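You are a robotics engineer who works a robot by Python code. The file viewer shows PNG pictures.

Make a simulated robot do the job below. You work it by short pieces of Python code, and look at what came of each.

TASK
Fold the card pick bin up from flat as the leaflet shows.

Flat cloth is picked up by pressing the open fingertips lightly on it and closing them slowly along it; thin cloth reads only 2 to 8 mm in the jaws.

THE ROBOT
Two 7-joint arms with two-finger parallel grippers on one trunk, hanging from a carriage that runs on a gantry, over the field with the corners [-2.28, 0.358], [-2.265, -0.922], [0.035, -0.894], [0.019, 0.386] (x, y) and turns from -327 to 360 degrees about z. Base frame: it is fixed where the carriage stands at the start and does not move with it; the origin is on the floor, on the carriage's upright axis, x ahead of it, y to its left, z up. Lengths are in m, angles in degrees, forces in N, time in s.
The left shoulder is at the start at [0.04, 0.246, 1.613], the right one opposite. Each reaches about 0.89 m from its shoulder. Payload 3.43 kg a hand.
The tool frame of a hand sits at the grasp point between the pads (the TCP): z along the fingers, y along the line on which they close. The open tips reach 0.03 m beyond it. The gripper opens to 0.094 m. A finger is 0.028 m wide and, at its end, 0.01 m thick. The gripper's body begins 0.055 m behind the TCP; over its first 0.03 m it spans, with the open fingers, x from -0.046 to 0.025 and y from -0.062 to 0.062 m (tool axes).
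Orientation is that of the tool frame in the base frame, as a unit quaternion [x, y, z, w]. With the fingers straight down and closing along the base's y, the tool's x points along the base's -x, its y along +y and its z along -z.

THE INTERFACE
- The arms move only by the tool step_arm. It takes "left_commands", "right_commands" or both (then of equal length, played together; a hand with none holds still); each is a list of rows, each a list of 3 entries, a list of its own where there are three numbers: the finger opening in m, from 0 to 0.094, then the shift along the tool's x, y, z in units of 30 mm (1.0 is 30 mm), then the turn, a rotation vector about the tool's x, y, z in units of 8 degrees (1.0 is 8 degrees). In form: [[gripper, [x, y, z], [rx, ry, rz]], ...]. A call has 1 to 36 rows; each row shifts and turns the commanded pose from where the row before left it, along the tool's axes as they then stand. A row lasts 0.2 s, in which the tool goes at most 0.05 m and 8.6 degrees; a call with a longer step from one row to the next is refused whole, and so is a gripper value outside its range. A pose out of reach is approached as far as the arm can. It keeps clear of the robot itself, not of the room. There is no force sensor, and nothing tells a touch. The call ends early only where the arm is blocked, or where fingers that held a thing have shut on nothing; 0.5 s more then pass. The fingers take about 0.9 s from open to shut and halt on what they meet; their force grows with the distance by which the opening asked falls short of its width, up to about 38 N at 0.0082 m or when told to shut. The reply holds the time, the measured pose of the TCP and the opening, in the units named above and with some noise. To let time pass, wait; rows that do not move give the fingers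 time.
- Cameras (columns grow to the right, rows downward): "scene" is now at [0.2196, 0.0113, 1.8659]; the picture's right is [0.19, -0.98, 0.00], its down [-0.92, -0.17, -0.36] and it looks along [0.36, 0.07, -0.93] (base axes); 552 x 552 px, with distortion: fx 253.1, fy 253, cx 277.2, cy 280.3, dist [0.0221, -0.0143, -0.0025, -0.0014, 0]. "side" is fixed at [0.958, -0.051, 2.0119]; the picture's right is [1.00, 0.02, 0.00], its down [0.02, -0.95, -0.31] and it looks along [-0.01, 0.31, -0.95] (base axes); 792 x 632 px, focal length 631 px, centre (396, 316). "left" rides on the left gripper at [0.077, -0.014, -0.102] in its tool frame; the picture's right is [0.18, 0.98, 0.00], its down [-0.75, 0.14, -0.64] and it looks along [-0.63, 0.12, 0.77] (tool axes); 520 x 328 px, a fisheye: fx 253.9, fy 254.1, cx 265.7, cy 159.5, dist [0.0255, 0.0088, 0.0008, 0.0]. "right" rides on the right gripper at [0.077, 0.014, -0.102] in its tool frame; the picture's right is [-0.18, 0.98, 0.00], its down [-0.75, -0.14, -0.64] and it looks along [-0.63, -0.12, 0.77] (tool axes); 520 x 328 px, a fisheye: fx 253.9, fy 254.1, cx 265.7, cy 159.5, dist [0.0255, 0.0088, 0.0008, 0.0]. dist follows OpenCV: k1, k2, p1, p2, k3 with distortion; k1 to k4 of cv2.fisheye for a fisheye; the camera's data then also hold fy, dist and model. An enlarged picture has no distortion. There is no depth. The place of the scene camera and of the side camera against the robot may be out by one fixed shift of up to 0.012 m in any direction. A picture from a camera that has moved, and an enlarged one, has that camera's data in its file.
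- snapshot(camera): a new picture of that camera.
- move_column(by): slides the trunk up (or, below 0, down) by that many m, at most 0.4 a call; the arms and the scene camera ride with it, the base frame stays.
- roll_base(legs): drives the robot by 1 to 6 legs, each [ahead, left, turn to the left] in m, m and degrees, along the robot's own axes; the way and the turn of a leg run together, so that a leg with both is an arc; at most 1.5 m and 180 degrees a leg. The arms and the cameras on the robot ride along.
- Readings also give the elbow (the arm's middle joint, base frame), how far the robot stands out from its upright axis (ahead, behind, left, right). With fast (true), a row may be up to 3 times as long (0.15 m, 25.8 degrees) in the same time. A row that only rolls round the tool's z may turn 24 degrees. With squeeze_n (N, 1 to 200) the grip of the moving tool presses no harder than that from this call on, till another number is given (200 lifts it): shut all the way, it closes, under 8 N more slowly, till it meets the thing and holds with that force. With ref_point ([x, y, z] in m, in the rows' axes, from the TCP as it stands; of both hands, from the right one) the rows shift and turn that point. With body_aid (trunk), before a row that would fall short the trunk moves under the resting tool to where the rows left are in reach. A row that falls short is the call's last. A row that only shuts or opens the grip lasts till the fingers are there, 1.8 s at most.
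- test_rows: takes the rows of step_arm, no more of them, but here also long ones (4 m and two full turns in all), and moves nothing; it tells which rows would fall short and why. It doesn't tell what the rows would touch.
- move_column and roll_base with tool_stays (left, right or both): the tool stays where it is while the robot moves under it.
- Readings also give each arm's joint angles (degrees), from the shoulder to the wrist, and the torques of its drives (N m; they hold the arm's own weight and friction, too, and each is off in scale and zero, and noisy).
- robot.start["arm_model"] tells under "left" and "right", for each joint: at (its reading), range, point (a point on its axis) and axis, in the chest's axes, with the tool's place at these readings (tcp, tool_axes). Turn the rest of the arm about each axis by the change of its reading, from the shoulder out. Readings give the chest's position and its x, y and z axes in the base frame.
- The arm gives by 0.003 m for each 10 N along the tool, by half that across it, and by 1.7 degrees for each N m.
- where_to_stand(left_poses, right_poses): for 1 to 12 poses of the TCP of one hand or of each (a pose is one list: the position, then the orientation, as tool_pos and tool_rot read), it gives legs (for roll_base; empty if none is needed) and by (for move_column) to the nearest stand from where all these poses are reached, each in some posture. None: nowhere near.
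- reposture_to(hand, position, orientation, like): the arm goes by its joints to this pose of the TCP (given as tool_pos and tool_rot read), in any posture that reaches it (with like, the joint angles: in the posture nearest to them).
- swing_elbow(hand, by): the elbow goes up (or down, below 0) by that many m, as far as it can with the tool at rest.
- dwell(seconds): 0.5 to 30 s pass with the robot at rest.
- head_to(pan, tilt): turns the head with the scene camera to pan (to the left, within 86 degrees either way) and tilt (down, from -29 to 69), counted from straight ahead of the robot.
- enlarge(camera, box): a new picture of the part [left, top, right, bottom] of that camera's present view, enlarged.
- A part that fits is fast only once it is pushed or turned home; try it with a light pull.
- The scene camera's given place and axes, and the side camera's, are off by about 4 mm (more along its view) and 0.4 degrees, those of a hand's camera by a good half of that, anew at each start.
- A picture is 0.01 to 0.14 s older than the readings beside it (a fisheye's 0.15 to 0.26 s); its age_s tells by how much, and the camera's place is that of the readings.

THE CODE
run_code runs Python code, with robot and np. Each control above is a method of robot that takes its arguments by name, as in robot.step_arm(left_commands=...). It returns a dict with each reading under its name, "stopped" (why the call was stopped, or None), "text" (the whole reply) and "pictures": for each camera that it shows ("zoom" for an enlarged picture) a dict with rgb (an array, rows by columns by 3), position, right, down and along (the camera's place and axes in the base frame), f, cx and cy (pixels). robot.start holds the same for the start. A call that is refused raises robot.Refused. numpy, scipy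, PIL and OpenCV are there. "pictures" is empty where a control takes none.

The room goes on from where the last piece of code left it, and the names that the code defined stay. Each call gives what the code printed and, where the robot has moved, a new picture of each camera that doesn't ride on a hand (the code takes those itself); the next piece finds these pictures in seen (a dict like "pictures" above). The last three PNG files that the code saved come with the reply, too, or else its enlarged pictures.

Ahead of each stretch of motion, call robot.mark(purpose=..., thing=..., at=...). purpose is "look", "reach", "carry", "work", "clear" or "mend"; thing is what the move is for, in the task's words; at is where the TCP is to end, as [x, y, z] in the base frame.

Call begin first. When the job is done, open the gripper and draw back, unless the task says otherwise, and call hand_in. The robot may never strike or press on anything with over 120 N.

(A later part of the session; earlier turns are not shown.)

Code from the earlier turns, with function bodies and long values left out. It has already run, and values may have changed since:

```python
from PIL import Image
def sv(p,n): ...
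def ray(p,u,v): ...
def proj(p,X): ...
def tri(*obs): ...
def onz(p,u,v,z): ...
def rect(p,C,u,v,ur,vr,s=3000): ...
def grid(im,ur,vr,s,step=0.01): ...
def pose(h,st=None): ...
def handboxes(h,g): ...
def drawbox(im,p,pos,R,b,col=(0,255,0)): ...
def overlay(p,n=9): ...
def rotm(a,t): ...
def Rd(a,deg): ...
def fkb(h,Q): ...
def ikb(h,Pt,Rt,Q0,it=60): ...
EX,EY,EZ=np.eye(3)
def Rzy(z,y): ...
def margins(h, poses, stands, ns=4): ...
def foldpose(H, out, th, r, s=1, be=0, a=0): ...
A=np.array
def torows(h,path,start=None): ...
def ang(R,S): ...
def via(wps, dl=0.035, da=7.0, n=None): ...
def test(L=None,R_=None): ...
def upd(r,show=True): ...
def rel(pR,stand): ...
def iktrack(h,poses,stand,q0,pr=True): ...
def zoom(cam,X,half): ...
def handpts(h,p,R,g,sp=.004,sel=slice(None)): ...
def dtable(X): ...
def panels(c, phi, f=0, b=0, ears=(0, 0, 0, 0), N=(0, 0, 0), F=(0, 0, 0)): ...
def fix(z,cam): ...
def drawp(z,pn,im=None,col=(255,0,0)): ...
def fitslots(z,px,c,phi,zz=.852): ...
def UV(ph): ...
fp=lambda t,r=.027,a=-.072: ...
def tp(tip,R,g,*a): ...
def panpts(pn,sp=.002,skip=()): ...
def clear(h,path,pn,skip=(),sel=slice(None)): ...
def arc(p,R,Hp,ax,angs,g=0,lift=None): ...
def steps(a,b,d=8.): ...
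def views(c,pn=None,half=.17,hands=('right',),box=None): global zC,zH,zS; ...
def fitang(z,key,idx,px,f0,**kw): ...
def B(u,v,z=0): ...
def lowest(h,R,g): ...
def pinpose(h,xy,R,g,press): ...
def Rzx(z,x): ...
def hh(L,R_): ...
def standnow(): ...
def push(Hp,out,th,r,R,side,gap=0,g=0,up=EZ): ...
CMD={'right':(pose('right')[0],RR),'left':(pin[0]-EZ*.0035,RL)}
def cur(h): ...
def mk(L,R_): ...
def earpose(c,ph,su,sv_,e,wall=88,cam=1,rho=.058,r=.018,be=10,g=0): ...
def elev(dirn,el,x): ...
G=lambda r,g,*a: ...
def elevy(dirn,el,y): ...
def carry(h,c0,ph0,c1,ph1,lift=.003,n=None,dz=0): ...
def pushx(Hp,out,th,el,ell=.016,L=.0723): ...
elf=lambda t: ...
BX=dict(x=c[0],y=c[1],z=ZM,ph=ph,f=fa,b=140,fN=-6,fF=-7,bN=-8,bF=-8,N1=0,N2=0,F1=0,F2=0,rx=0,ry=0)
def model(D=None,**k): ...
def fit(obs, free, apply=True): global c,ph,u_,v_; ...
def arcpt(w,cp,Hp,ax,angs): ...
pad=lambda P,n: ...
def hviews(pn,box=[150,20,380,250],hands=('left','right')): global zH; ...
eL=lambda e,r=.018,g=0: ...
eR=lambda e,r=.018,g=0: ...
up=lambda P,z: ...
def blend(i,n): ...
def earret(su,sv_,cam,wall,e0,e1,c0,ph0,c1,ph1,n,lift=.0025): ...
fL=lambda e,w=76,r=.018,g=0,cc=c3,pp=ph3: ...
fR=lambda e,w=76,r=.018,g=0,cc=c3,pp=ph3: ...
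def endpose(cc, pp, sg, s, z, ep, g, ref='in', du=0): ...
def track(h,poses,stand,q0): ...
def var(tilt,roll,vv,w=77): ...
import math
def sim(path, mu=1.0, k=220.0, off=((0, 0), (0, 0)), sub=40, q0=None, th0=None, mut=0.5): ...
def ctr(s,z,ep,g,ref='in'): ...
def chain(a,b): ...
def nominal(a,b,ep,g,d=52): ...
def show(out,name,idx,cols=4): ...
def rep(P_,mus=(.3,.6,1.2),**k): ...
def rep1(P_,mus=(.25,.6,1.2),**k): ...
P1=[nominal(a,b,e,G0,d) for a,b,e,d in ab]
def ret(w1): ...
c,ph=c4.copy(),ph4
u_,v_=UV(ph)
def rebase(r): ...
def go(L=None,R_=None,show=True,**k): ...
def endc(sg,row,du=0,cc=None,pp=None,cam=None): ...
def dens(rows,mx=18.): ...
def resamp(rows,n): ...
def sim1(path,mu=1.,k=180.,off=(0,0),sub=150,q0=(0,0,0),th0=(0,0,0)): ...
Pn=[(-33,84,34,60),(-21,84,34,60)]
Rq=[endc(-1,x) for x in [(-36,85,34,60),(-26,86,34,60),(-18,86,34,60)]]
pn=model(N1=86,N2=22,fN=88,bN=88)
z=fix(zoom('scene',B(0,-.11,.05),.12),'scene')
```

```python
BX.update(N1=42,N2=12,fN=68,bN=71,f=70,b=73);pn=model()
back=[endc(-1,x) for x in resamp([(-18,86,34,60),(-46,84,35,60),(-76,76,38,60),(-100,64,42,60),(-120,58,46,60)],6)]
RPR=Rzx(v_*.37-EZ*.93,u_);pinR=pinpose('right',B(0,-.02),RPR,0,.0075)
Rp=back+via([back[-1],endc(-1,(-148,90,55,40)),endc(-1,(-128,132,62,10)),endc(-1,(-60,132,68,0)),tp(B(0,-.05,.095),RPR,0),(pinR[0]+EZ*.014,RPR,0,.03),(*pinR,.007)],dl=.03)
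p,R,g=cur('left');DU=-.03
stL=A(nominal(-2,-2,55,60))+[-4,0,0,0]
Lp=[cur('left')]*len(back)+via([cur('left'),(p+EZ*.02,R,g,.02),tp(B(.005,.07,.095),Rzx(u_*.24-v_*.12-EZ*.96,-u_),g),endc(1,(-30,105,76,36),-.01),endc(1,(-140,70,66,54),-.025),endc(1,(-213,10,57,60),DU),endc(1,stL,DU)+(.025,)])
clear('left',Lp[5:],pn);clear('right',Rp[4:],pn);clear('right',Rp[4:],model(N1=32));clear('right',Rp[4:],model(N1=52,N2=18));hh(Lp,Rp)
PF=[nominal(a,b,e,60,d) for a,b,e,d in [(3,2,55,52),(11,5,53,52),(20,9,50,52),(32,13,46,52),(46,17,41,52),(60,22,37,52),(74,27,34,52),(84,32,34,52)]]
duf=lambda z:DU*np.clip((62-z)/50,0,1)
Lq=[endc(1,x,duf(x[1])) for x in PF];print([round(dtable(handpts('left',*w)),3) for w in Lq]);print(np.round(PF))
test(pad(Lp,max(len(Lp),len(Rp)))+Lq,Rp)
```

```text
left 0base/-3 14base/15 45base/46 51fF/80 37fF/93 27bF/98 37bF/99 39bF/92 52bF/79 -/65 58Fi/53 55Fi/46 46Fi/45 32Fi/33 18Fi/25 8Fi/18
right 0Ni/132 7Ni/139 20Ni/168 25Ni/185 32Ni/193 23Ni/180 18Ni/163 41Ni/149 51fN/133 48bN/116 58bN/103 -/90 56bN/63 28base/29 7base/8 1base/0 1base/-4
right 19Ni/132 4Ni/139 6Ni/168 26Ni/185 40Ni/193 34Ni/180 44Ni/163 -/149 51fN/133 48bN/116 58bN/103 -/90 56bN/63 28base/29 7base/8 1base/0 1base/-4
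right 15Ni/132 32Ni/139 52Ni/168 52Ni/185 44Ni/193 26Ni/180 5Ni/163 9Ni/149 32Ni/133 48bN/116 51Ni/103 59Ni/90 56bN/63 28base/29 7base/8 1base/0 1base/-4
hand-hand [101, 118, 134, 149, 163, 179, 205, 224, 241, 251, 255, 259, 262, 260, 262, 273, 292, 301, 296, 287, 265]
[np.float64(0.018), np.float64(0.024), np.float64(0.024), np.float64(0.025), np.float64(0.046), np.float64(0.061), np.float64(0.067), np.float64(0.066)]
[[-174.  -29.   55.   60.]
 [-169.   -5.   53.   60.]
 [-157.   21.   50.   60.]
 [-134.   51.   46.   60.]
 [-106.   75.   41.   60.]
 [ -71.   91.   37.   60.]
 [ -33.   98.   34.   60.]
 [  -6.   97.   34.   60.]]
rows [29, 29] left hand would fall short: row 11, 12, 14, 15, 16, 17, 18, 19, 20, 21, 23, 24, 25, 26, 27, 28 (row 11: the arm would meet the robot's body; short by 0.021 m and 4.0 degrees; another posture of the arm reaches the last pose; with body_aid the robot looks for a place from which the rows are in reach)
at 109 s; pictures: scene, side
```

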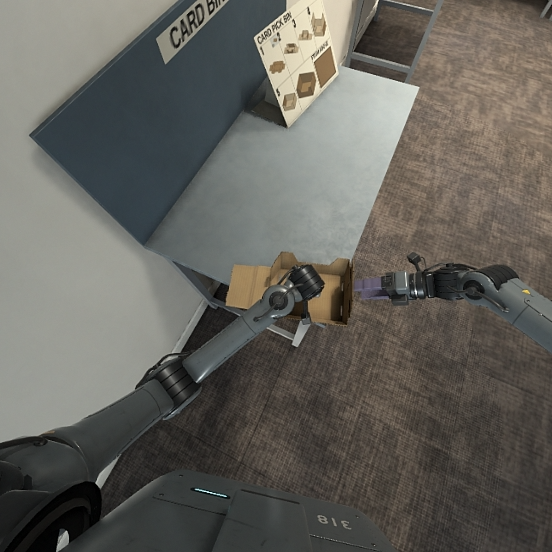

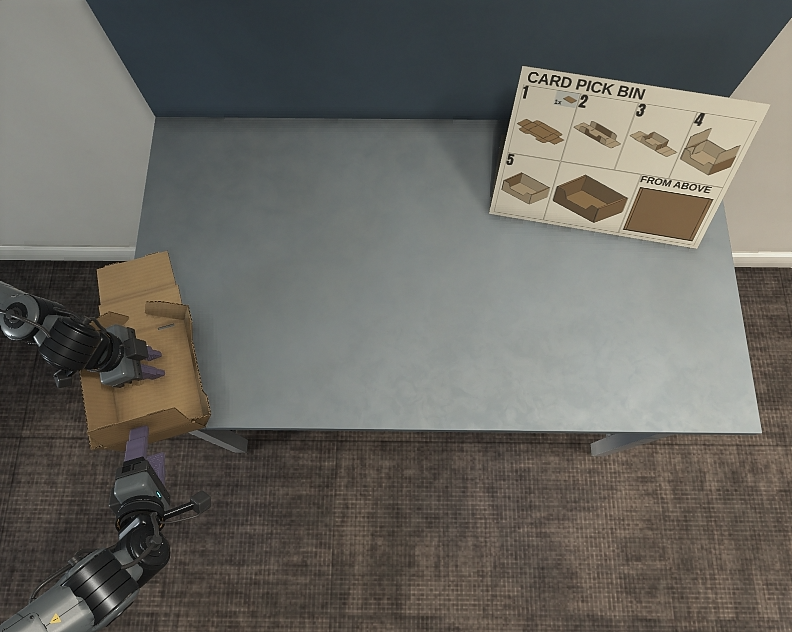

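```python
def lean(w,deg): 
    t=w[0]+.03*w[1][:,2];return tp(t,Rd(v_,-deg)@w[1],w[2])
def Lvar(l1,l2,l3,l4,e1=80,e2=66):
    p,R,g=cur('left')
    return via([cur('left'),(p+EZ*.02,R,g,.02),lean(endc(1,(45,97,e1,26)),l1),lean(endc(1,(-30,112,e2,36),-.01),l2),lean(endc(1,(-140,75,58,54),-.025),l3),lean(endc(1,(-213,10,56,60),DU),l4),endc(1,stL,DU)+(.025,)])
for a in[(18,18,12,3),(22,25,18,6),(16,12,5,0,70,58),(22,22,10,0,70,55)]:
    Lp=Lvar(*a);print(a);test(Lp+Lq,None)
```

```text
(18, 18, 12, 3)
rows [23] left hand would fall short: row 10, 11, 12, 14, 17, 18, 19, 20, 21, 22, 23 (row 10: the arm would meet the robot's body; short by 0.012 m and 1.0 degrees; another posture of the arm reaches the last pose; with body_aid the robot looks for a place from which the rows are in reach)
(22, 25, 18, 6)
rows [23] left hand would fall short: row 6, 18, 19, 20, 21, 22, 23 (row 6: the arm would meet the robot's body; short by 0.037 m and 6.0 degrees; another posture of the arm reaches the last pose; with body_aid the robot looks for a place from which the rows are in reach)
(16, 12, 5, 0, 70, 58)
rows [24] every row is in reach
(22, 22, 10, 0, 70, 55)
rows [24] left hand would fall short: row 5, 6, 7, 8, 9, 10, 11, 12, 13 (row 5: the arm would meet the robot's body; short by 0.027 m and 6.0 degrees; another posture of the arm reaches the last pose; with body_aid the robot looks for a place from which the rows are in reach)
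at 109 s; pictures: scene, side
```

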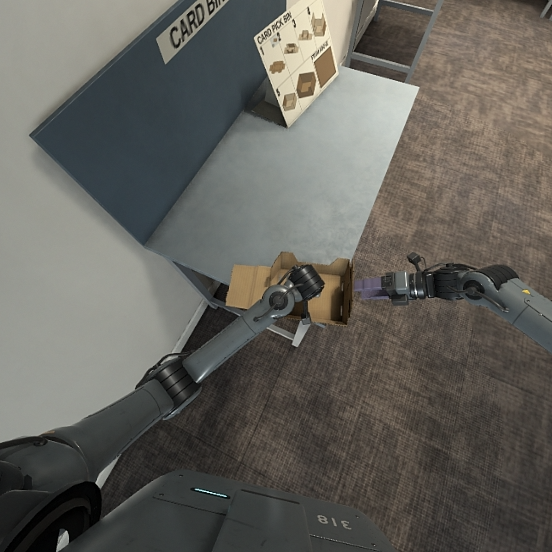

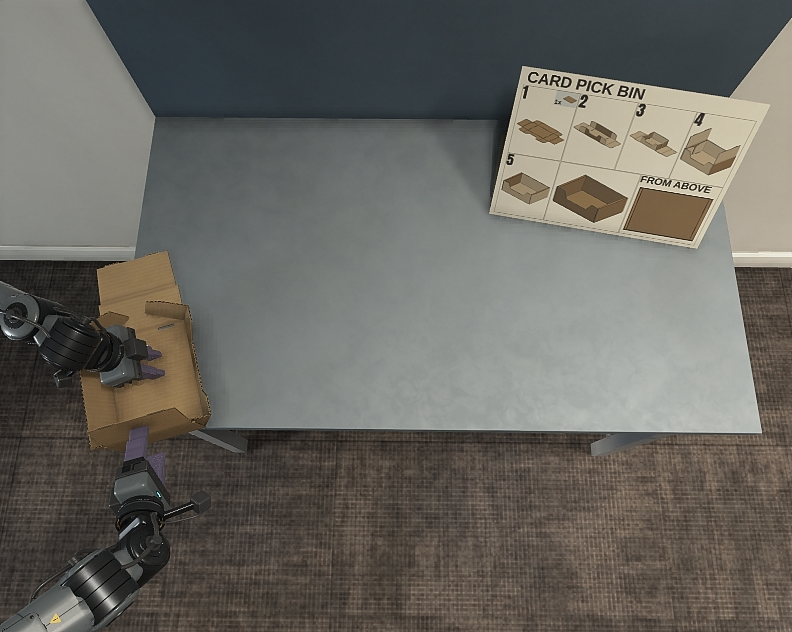

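```python
p,R,g=cur('left')
Lp=[cur('left')]*len(back)+via([cur('left'),(p+EZ*.02,R,g,.02),lean(endc(1,(45,100,80,26)),15)])
Rp=back+via([back[-1],endc(-1,(-150,88,55,40)),endc(-1,(-135,130,62,10))],dl=.03)
clear('left',Lp[5:],pn);clear('right',Rp[4:],pn)
robot.mark(purpose="reach",thing="floor and far end wall of the card pick bin",at=pinR[0].tolist())
go(Lp,Rp)
r=robot.swing_elbow(hand='left',by=.2);upd(r);print(r['text'][:500]);print((pose('left')[0]-CMD['left'][0])*1000)
views(c,pn,half=.25,hands=());hviews(pn,box=[100,0,430,260])
```

```text
left 0base/-3 12base/13 33base/35 58bF/62 52bF/94
right 0Ni/132 7Ni/139 23Ni/169 28Ni/186 33Ni/195
t 112.5 base [0.0156, 0.0993, 14.7] chest [0.0207, 0.1002, 1.3672]
left [0.47, 0.2492, 0.9793] g 0.0262 q [6.8, -7.6, -20.9, 105.6, -10.7, -97.2, 32.7] tq [6.67, -8.52, -0.71, 10.08, -0.17, 0.44, 0.05] el [0.0766, 0.3109, 1.038]
right [0.5745, -0.059, 1.0078] g 0.0187 q [88.2, 57.8, -109.2, 90.8, -54.4, 22.7, -57.0] tq [18.49, 1.07, 9.46, -0.44, 0.56, 0.36, 0.12] el [0.3911, -0.3374, 1.3484]
 err left [ 2.1  3.  -0.4] mm [-0.  -0.1 -0.2]
 err right [1.  2.5 0.1] mm [ 0.1 -0.   0.1]
t 114.0 base [0.0157, 0.0993, 14.7] chest [0.02, 0.0993, 1.3692]
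left [0.4704, 0.2493, 0.9791] g 0.0262 q [13.6, -0.3, -38.2, 103.1, 44.9, -98.4, -3.6] tq [7.86, -7.53, 1.65, 9.55, -0.31, 0.28, 0.08] el [0.0999, 0.3534, 1.0456]
right [0.5748, -0.0604, 1.007] g 0.0103 q [88.1, 57.8, -109.2, 90.7, -54.3, 22.7, -57.1] tq [18.0, 0.28, 9.33, -0.94, 0.62, 0.48, 0.06] el [0.3896, -0.338, 1.3535]
time: 114.0
left_tool_pos: [0.4704, 0.2493, 0.9791]
left_tool_rot: [-0.138, 0.978, -0.066, 0.142]
left_gripper_width: 0.0262
left_joint angles: [13.6, -0.3, -38.2, 103.1, 44.9, -98.4, -3.6]
left_joint torques: [7.86, -7.53, 1.65, 9.55, -0.31, 0.28, 0.08]
left_elbow: [0.0999, 0.3534, 1.0456]
left hand out of reach, approached as far as the arm can: row 1
right_tool_pos: [0.5748, -0.0604, 1.007]
right_tool_rot: [0.959, 0.148, -0.036, -0.239]
right_gripper_width: 0.0103
right_joint angles: [88.1, 5
[ 2.5078  3.0752 -0.6375]
at 114 s; pictures: scene, side, a.png, b.png, c.png
```

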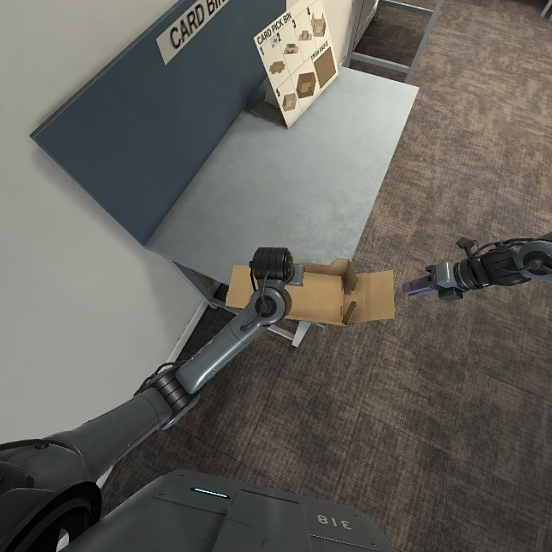

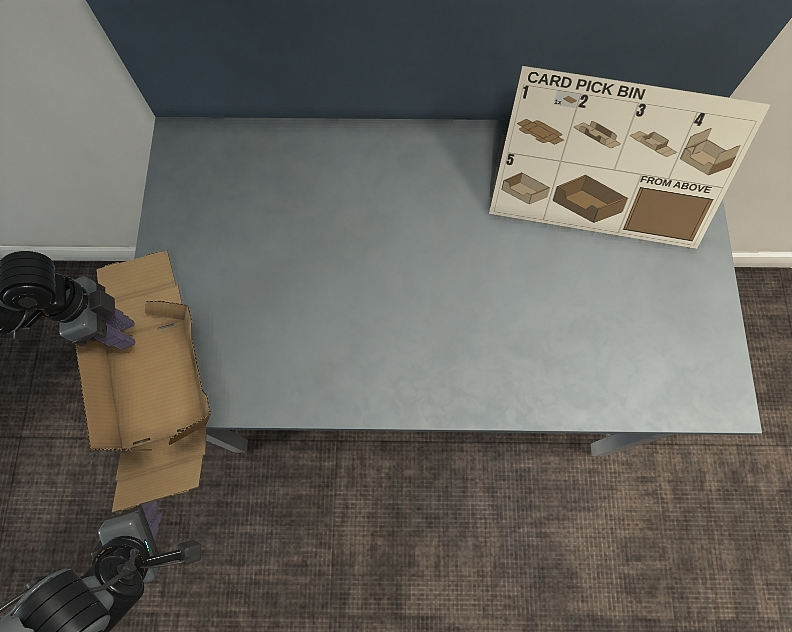

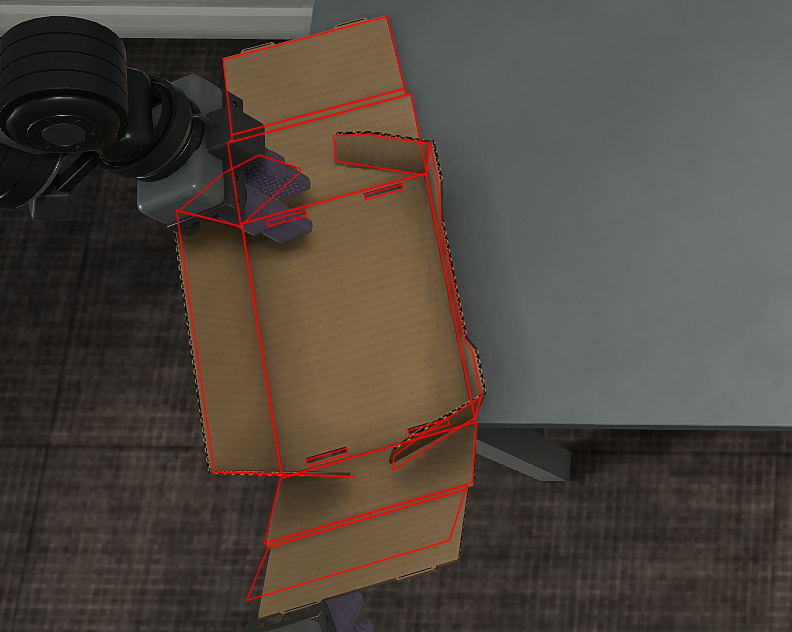

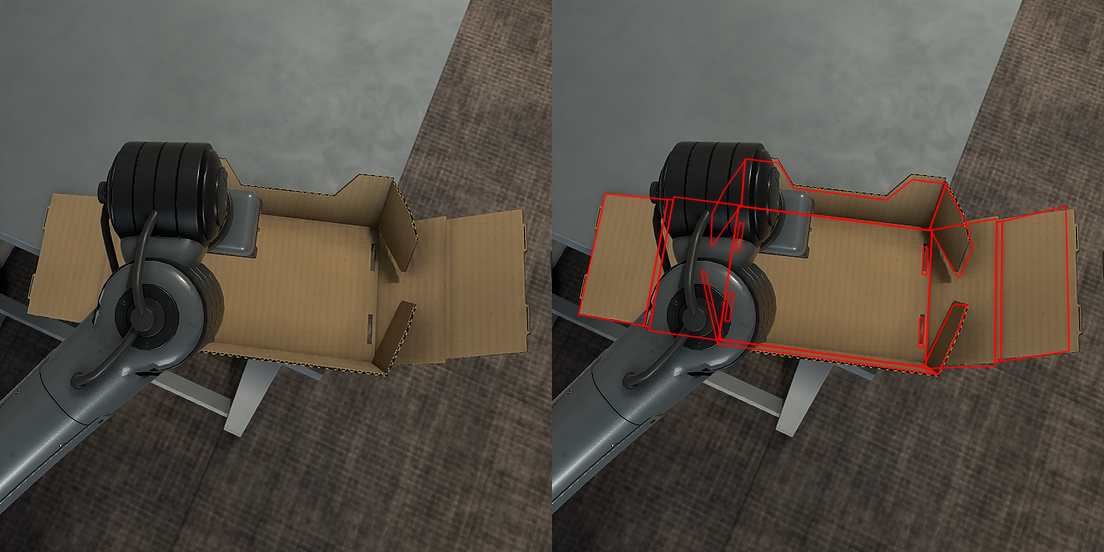

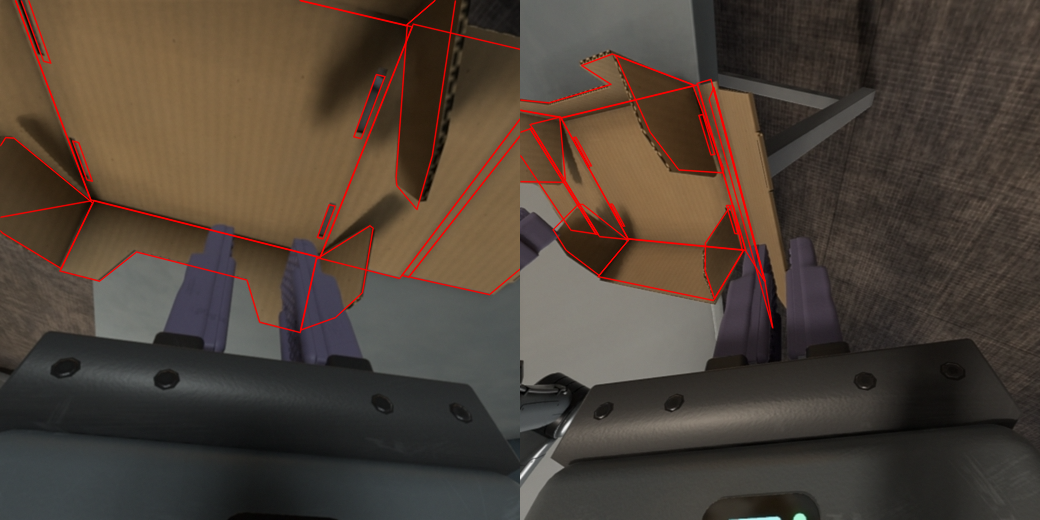

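```python
CMD['left']=pose('left');CMD['right']=(CMD['right'][0]+A([.0007,.0007,0]),CMD['right'][1])
BX.update(N1=41,N2=3,f=69,b=71.7,fN=69);pn=model()
def roll(w,deg): return (w[0],w[1]@Rd(EZ,deg),w[2])
def Lvar(cam,l1,l2,e1,e2,r1,r2,r3):
    return via([cur('left'),roll(lean(endc(1,(10,108,e1,30)),l1),r1),roll(lean(endc(1,(-90,100,e2,44),-.015),l2),r2),roll(endc(1,(-180,50,57,60),-.025),r3),endc(1,(-210,5,56,60),DU,cam=cam),endc(1,stL,DU,cam=cam)+(.025,)],da=8.4)
print(np.degrees(np.arctan2(*roll(cur('left'),60)[1][1::-1,0])))
for a in[(1,15,10,70,60,60,120,170),(1,18,14,68,58,55,115,170),(1,12,6,74,62,60,125,175),(-1,15,10,68,58,30,30,10),(-1,15,8,66,56,0,0,0),(-1,15,10,68,58,-30,-30,-10)]:
    Lp=Lvar(*a);print(a);test(Lp+[endc(1,x,duf(x[1]),cam=a[0]) for x in PF],None)
```

```text
134.879754611089
(1, 15, 10, 70, 60, 60, 120, 170)
rows [32] left hand would fall short: row 15, 16, 17, 18, 19, 20, 21, 22, 23, 24, 25, 26, 27, 28, 29, 30, 31, 32 (row 15: the arm would meet the robot's body; short by 0.005 m and 2.0 degrees; another posture of the arm reaches the last pose; with body_aid the robot looks for a place from which the rows are in reach)
(1, 18, 14, 68, 58, 55, 115, 170)
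rows [32] left hand would fall short: row 14, 15, 16, 17, 18, 19, 20, 21, 22, 23, 24, 27, 28, 29, 30, 31, 32 (row 14: the arm would meet the robot's body; short by 0.006 m and 3.0 degrees; another posture of the arm reaches the last pose; with body_aid the robot looks for a place from which the rows are in reach)
(1, 12, 6, 74, 62, 60, 125, 175)
rows [33] left hand would fall short: row 16, 17, 18, 19, 20, 21, 22, 23, 24, 25, 26, 27, 28, 29, 30, 31, 32, 33 (row 16: the arm would meet the robot's body; short by 0.007 m and 4.0 degrees; another posture of the arm reaches the last pose; with body_aid the robot looks for a place from which the rows are in reach)
(-1, 15, 10, 68, 58, 30, 30, 10)
rows [23] left hand would fall short: row 8, 9, 10, 11, 13, 15, 17, 18, 19, 20, 21, 22, 23 (row 8: the arm would meet the robot's body; short by 0.015 m and 3.0 degrees; another posture of the arm reaches the last pose; with body_aid the robot looks for a place from which the rows are in reach)
(-1, 15, 8, 66, 56, 0, 0, 0)
rows [20] left hand would fall short: row 3, 4, 5, 6, 7, 8, 9, 10, 11, 12, 13, 14, 15, 16, 17, 18, 19, 20 (row 3: the arm would meet the robot's body; short by 0.029 m and 3.0 degrees; another posture of the arm reaches the last pose; with body_aid the robot looks for a place from which the rows are in reach)
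(-1, 15, 10, 68, 58, -30, -30, -10)
rows [22] left hand would fall short: row 5, 6, 7, 8, 9, 10, 11, 12, 13, 14, 15, 16, 17, 18, 19, 20, 21, 22 (row 5: the arm would meet the robot's body; short by 0.012 m and 2.0 degrees; another posture of the arm reaches the last pose; with body_aid the robot looks for a place from which the rows are in reach)
at 114 s; pictures: scene, side
```

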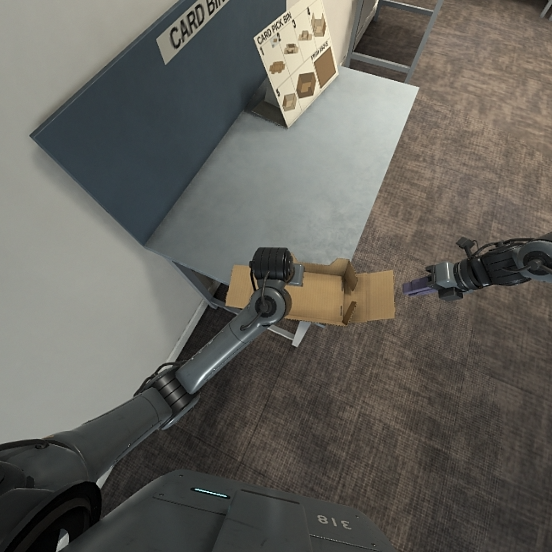

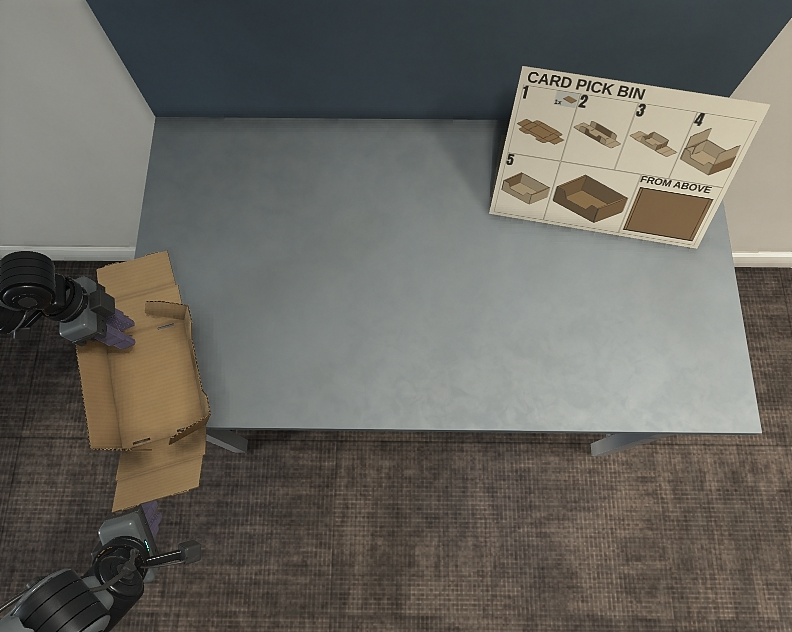

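```python
def Lvar(cam,l1,l2,l3,e1,e2,r1,r2,r3):
    return via([cur('left'),roll(lean(endc(1,(25,100,e1,30),.02),l1),r1),roll(lean(endc(1,(-70,102,e2,44),.01),l2),r2),roll(lean(endc(1,(-175,55,55,60),-.02),l3),r3),endc(1,(-210,5,55,60),DU,cam=cam),endc(1,stL,DU,cam=cam)+(.025,)],da=8.4)
PR_=[ctr(s,z,e,g,'out') for s,z,e,g in[(-3,56,49,60),(-3,56,73,52),(-4,38,90,37),(-4,26,90,14)]]
for cam,rs in((1,(50,115,165)),(-1,(0,0,0)),(-1,(20,20,0))):
  for l1,l2,l3,e1,e2 in[(28,26,10,82,62),(32,30,12,85,62),(32,32,16,85,60),(36,34,14,82,58),(30,22,8,78,58),(26,28,14,88,66)]:
    Lp=Lvar(cam,l1,l2,l3,e1,e2,*rs);x=Lp+[endc(1,x,duf(x[1]),cam=cam) for x in PF[1::3]]+[endc(1,x,cam=cam) for x in PR_[1::2]]
    print(cam,rs,(l1,l2,l3,e1,e2),len(Lp),robot.test_rows(**mk(x[:36],None))['text'][:90])
```

```text
1 (50, 115, 165) (28, 26, 10, 82, 62) 24 every row is in reach
1 (50, 115, 165) (32, 30, 12, 85, 62) 25 every row is in reach
1 (50, 115, 165) (32, 32, 16, 85, 60) 25 every row is in reach
1 (50, 115, 165) (36, 34, 14, 82, 58) 25 every row is in reach
1 (50, 115, 165) (30, 22, 8, 78, 58) 24 every row is in reach
1 (50, 115, 165) (26, 28, 14, 88, 66) 25 every row is in reach
-1 (0, 0, 0) (28, 26, 10, 82, 62) 13 every row is in reach
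-1 (0, 0, 0) (32, 30, 12, 85, 62) 13 every row is in reach
-1 (0, 0, 0) (32, 32, 16, 85, 60) 13 every row is in reach
-1 (0, 0, 0) (36, 34, 14, 82, 58) 14 every row is in reach
-1 (0, 0, 0) (30, 22, 8, 78, 58) 13 every row is in reach
-1 (0, 0, 0) (26, 28, 14, 88, 66) 13 every row is in reach
-1 (20, 20, 0) (28, 26, 10, 82, 62) 15 every row is in reach
-1 (20, 20, 0) (32, 30, 12, 85, 62) 15 every row is in reach
-1 (20, 20, 0) (32, 32, 16, 85, 60) 15 every row is in reach
-1 (20, 20, 0) (36, 34, 14, 82, 58) 16 every row is in reach
-1 (20, 20, 0) (30, 22, 8, 78, 58) 15 every row is in reach
-1 (20, 20, 0) (26, 28, 14, 88, 66) 14 every row is in reach
at 114 s; pictures: scene, side
```

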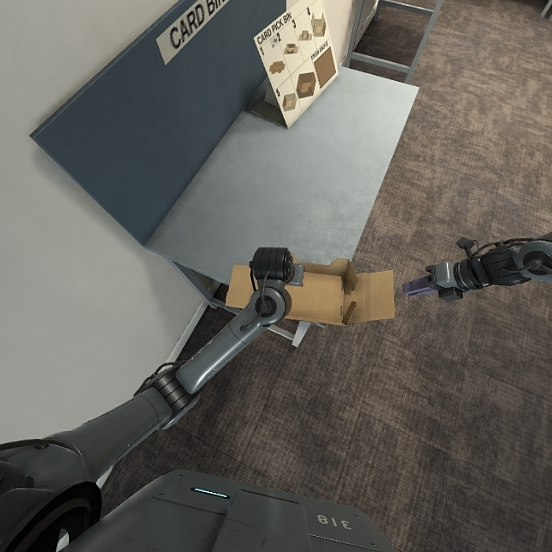

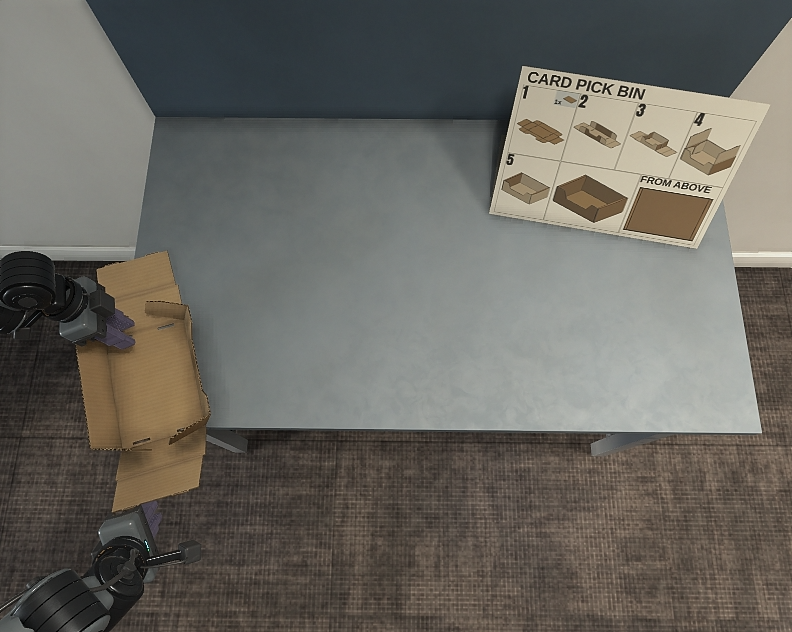

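```python
Lp=Lvar(-1,30,28,11,83,62,0,0,0)
Rp=via([cur('right'),endc(-1,(-60,128,68,0)),tp(B(0,-.05,.095),RPR,0),(pinR[0]+EZ*.014,RPR,0,.03),(*pinR,.007)],dl=.03)
clear('left',Lp,pn);clear('right',Rp,pn);hh(Lp,Rp)
go(Lp,Rp);views(c,pn,half=.25,hands=());hviews(pn,box=[100,0,430,260])
```

```text
left 42fF/92 31fF/91 21fF/89 38fF/86 44bF/84 59bF/77 -/66 58Fi/52 -/40 45Fi/41 30Fi/32 18Fi/25 8Fi/18
right 23Ni/176 30Ni/159 48Ni/146 48fN/130 46bN/114 58bN/102 -/90 56bN/64 28base/30 7base/8 1base/0 1base/-4
hand-hand [241, 223, 225, 232, 233, 236, 247, 261, 274, 293, 295, 286, 265]
t 120.0 base [0.0156, 0.0993, 14.7] chest [0.021, 0.0986, 1.3676]
left [0.3716, 0.462, 0.8261] g 0.0604 q [20.7, 42.7, -34.9, 75.2, -68.3, -5.3, 93.4] tq [8.2, 10.38, 8.41, 5.4, -0.05, 0.67, 0.0] el [0.0546, 0.5888, 1.1329]
right [0.5046, 0.1561, 0.8824] g 0.0 q [73.7, 26.2, -109.3, 82.3, -44.7, 2.6, -38.4] tq [17.1, 1.4, 5.23, -2.02, 0.42, -1.04, 0.04] el [0.4466, -0.1706, 1.272]
 err left [-3.9 -1.5 -2.5] mm [ 0.2 -0.3  0.2]
 err right [-0.6  2.2  4.8] mm [-0.   0.1  0.2]
at 120 s; pictures: scene, side, a.png, b.png, c.png
```

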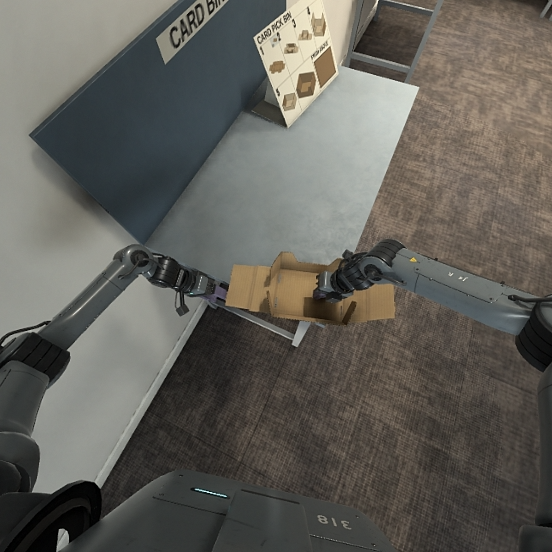

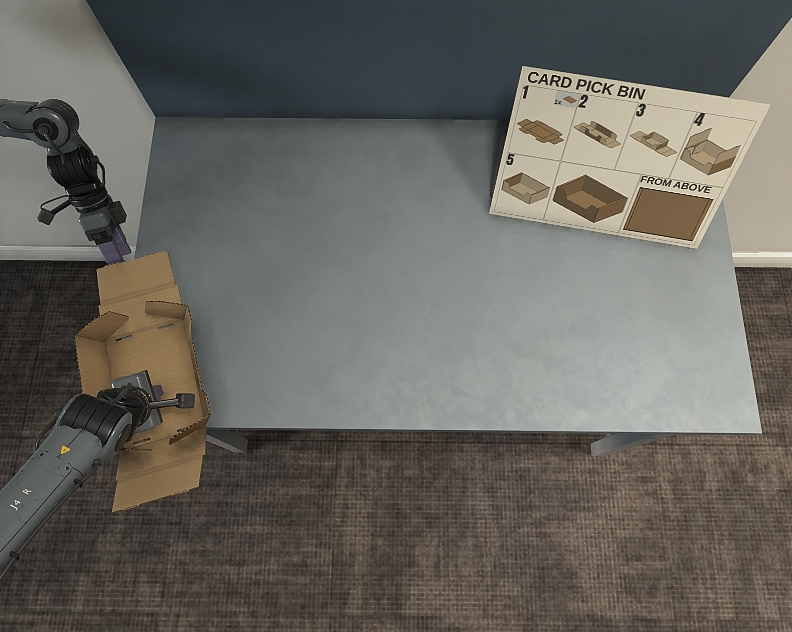

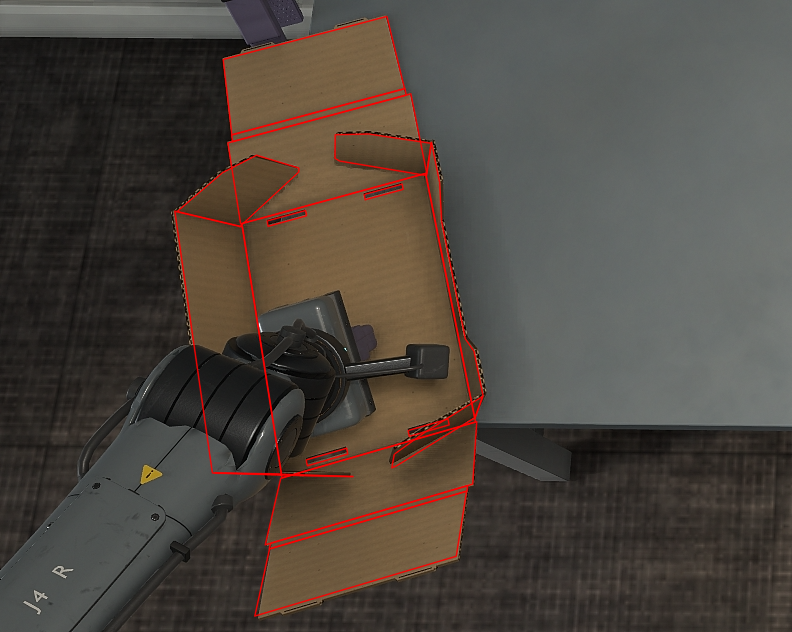

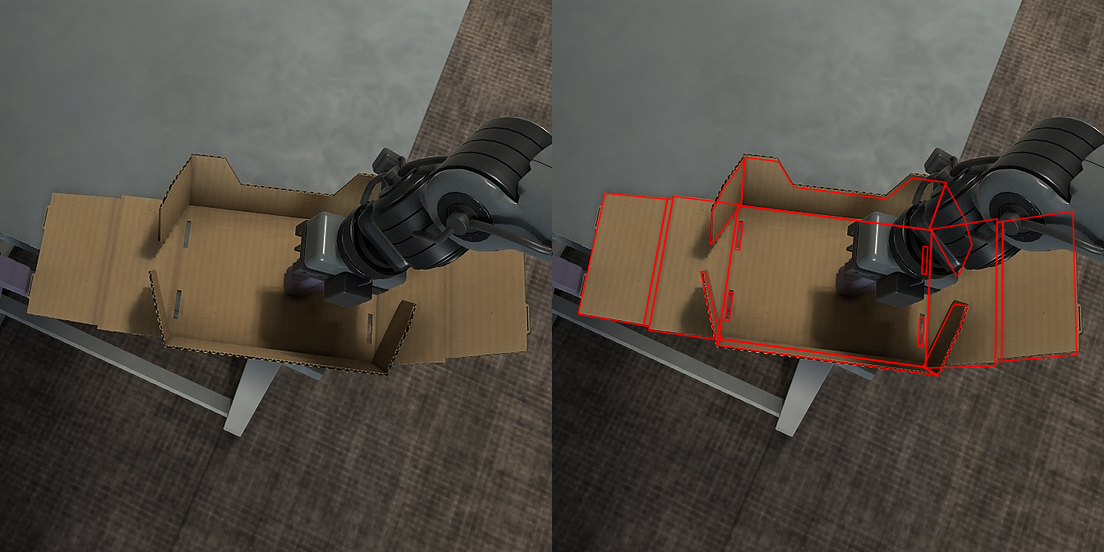

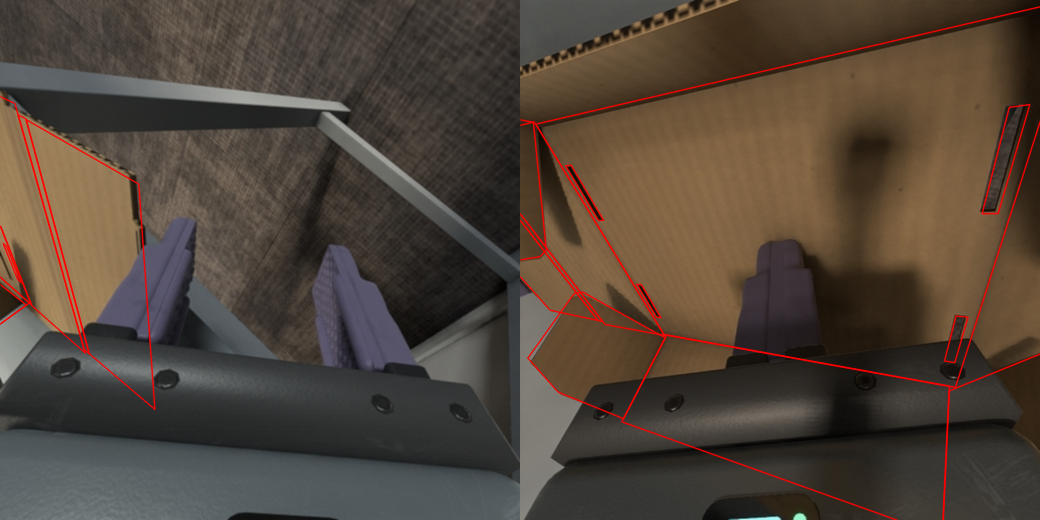

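```python
CMD['left']=(CMD['left'][0]+A([-.003,-.0015,-.0015]),CMD['left'][1])
PF=[nominal(a,b,e,60,d) for a,b,e,d in [(3,2,55,52),(12,4,53,52),(22,6,50,52),(34,10,46,52),(48,16,42,52),(62,22,38,52),(76,28,35,52),(86,36,34,51),(89,48,34,49)]]
P2=[ctr(s,z,e,g,'out') for s,z,e,g in[(-4,58,35,60),(-3,57,42,60),(-3,57,49,60),(-3,57,57,57),(-3,57,65,54),(-3,56,73,51),(-3,52,81,47),(-3,46,88,42),(-4,39,90,36),(-4,34,90,29),(-4,30,90,22),(-4,28,90,14)]]
o1=sim1(PF+P2,.1,k=A([180,235,235.]));o2=sim1(PF+P2,.5,k=A([180,360,360.]));o3=sim1(PF+P2,1.,k=A([180,500,500.]))
for i in range(len(o1)): print(i+1,np.round((PF+P2)[i+1]),' | '.join('a%3d b%3d %3d d%3d F%.1f %.1f (%.1f %.1f)'%(*np.degrees(o[i][0][3:]),o[i][2],*o[i][1]) for o in(o1,o2,o3)))
for mu,k2 in((.1,235),(.5,360),(1.,500),(1.,800)):
    o=sim1(P1[:8]+[(-18,86,34,60)],mu,k=A([180,k2,k2.__float__()]),off=(0,1));print(mu,k2,[np.degrees(x[0][3:]).round() for x in o[-2:]])
```

```text
1 [-168.   -4.   53.   60.] a  9 b  0   0 d 62 F0.4 0.0 (-0.1 0.4) | a  9 b  0   0 d 62 F0.4 0.0 (-0.3 0.4) | a  9 b  0   0 d 62 F0.4 0.0 (-0.5 0.3)
2 [-156.   22.   50.   60.] a 19 b  3   2 d 57 F0.6 0.0 (-0.3 0.6) | a 21 b  0   0 d 57 F0.7 0.0 (-0.6 0.5) | a 21 b  0   0 d 57 F0.7 0.0 (-0.9 0.4)
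3 [-134.   52.   46.   60.] a 31 b  7   7 d 52 F0.9 0.0 (-0.6 0.6) | a 35 b  4   3 d 52 F0.8 0.0 (-0.3 0.8) | a 37 b  1   1 d 52 F0.9 0.0 (-1.1 0.2)
4 [-104.   78.   42.   60.] a 47 b  9   7 d 50 F1.1 0.0 (-0.9 0.6) | a 51 b  4   3 d 50 F1.1 0.0 (-0.7 1.0) | a 53 b  2   1 d 50 F1.1 0.0 (-0.3 1.6)
5 [-67.  93.  38.  60.] a 61 b 12  10 d 49 F1.3 0.0 (-1.3 0.3) | a 66 b  6   5 d 48 F1.3 0.0 (-1.1 0.9) | a 69 b  2   1 d 47 F1.3 0.0 (-0.9 1.5)
6 [-28.  99.  35.  60.] a 75 b 15  13 d 48 F1.5 0.0 (-1.5 -0.2) | a 80 b  9   7 d 46 F1.4 0.0 (-1.5 0.5) | a 84 b  4   3 d 46 F1.5 0.0 (-1.6 0.4)
7 [ 2. 94. 34. 60.] a 85 b 19  17 d 48 F1.9 0.0 (-1.5 -1.1) | a 91 b 12  10 d 44 F2.1 0.0 (-1.5 -1.8) | a 94 b  8   7 d 43 F2.5 0.0 (-1.5 -2.9)
8 [15. 85. 34. 60.] a 92 b 21  18 d 43 F2.3 0.0 (-1.6 -1.7) | a 94 b 18  15 d 41 F3.0 0.0 (-1.4 -3.1) | a 95 b 16  14 d 41 F3.9 0.0 (-0.7 -5.5)
9 [13. 83. 35. 60.] a 92 b 21  18 d 39 F2.5 0.0 (-1.7 -1.9) | a 95 b 18  15 d 38 F3.2 0.0 (-1.5 -3.2) | a 95 b 16  14 d 37 F4.2 0.0 (-0.8 -5.8)
10 [17. 79. 42. 60.] a 94 b 25  21 d 39 F3.0 0.0 (-1.6 -2.5) | a 97 b 21  18 d 36 F4.0 0.0 (-1.2 -4.3) | a 97 b 21  18 d 36 F5.7 0.0 (0.2 -8.0)
11 [20. 77. 49. 60.] a 95 b 30  24 d 38 F3.3 0.0 (-1.5 -3.0) | a 98 b 25  22 d 36 F4.9 0.0 (-0.7 -5.4) | a 98 b 25  22 d 36 F6.8 0.0 (0.8 -8.7)
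12 [21. 73. 57. 57.] a 94 b 39  28 d 38 F3.8 0.0 (-0.8 -3.7) | a 97 b 35  27 d 35 F6.0 0.0 (0.5 -6.5) | a 96 b 35  27 d 36 F8.3 0.0 (2.1 -9.5)
13 [21. 68. 65. 54.] a 94 b 46  34 d 38 F4.1 0.0 (-0.4 -4.1) | a 96 b 43  33 d 35 F6.7 0.0 (1.0 -6.8) | a 96 b 43  34 d 36 F9.1 0.0 (2.6 -9.4)
14 [21. 63. 73. 51.] a 91 b 54  42 d 42 F4.1 0.0 (0.2 -4.1) | a 96 b 51  39 d 35 F7.2 0.0 (1.3 -7.1) | a 95 b 50  40 d 36 F9.8 0.0 (3.0 -9.5)
15 [20. 56. 81. 47.] a 87 b 62  52 d 47 F4.0 1.0 (0.2 -3.9) | a 96 b 62  47 d 36 F7.7 0.0 (1.7 -7.7) | a 95 b 57  46 d 36 F11.9 0.0 (2.5 -7.7)
16 [18. 47. 88. 42.] a 87 b 69  60 d 48 F4.2 2.1 (0.2 -3.7) | a 94 b 73  55 d 41 F7.4 0.0 (2.2 -7.9) | a 88 b 28  20 d  8 F0.7 2.2 (-1.7 -3.6)
17 [14. 39. 90. 36.] a 89 b 75  67 d 47 F4.7 3.3 (0.2 -3.5) | a 89 b 78  63 d 46 F7.0 0.8 (2.6 -7.4) | a 89 b 24  17 d -8 F0.0 2.7 (-2.8 -2.7)
18 [10. 34. 90. 29.] a 89 b 80  73 d 46 F4.9 4.0 (0.2 -3.0) | a 89 b 83  69 d 46 F7.4 2.2 (2.6 -7.8) | a 89 b 23  16 d-17 F0.0 2.9 (-2.9 -2.9)
19 [ 7. 30. 90. 22.] a 89 b 84  79 d 47 F5.1 4.5 (0.2 -2.4) | a 89 b 88  74 d 46 F7.7 3.5 (2.6 -7.7) | a 89 b 22  15 d-27 F0.3 3.6 (-3.2 -3.6)
20 [ 3. 28. 90. 14.] a 88 b 88  85 d 46 F6.5 6.1 (0.2 -1.7) | a 88 b 92  80 d 46 F9.5 6.5 (2.5 -7.9) | a 89 b 19  12 d-38 F0.9 4.9 (-3.6 -5.1)
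0.1 235 [array([70., 12., 10.]), array([83., 14., 11.])]
0.5 360 [array([75.,  6.,  5.]), array([88.,  7.,  5.])]
1.0 500 [array([77.,  3.,  1.]), array([90.,  3.,  2.])]
1.0 800 [array([78.,  1.,  1.]), array([92.,  1.,  1.])]
at 120 s; pictures: none, as the robot has not moved
```

```python
rows=resamp([stL]+PF[:8],15)
Lq=[endc(1,x,duf(x[1])) for x in rows];print([round(dtable(handpts('left',*w)),3) for w in Lq]);hh(Lq,[cur('right')])
p,R,g=cur('right')
robot.mark(purpose="work",thing="far end wall of the card pick bin",at=Lq[-1][0].tolist())
go(Lq,[(p-EZ*.001,R,g)]);BX.update(F1=88,F2=28,fF=88,bF=88);pn=model()
def eviews(sg,pn,box=[100,0,430,260]):
    global zS,zC
    zS=fix(zoom('side',B(0,sg*.06,.04),.13),'side');zC=fix(zoom('scene',B(0,sg*.08,.05),.125),'scene')
    Image.fromarray(drawp(zS,pn)).save('a.png');Image.fromarray(np.hstack([zC['rgb'],drawp(zC,pn)])).save('b.png');hviews(pn,box=box)
eviews(1,pn)
```

```text
[np.float64(0.018), np.float64(0.02), np.float64(0.029), np.float64(0.025), np.float64(0.019), np.float64(0.022), np.float64(0.033), np.float64(0.044), np.float64(0.052), np.float64(0.059), np.float64(0.064), np.float64(0.066), np.float64(0.068), np.float64(0.067), np.float64(0.063)]
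hand-hand [260, 257, 254, 245, 235, 223, 211, 198, 185, 172, 157, 142, 127, 111, 94]
t 123.3 base [0.0156, 0.0993, 14.7] chest [0.0213, 0.0987, 1.3681]
left [0.4572, 0.3093, 0.9646] g 0.0604 q [28.3, 34.7, -36.5, 87.6, -66.6, 3.6, 112.5] tq [9.48, 4.48, 8.28, 6.09, 0.38, 0.64, -0.01] el [0.1039, 0.5607, 1.1262]
right [0.5043, 0.1575, 0.8827] g 0.0 q [73.6, 26.3, -109.3, 82.3, -44.5, 2.5, -38.5] tq [15.9, 1.44, 4.71, -1.61, 0.13, -0.77, -0.01] el [0.4466, -0.1706, 1.272]
 err left [1.  0.9 2.6] mm [ 0.1 -0.4  0.3]
 err right [-0.9  3.6  6.1] mm [ 0.1 -0.   0.3]
at 123 s; pictures: scene, side, a.png, b.png, c.png
```

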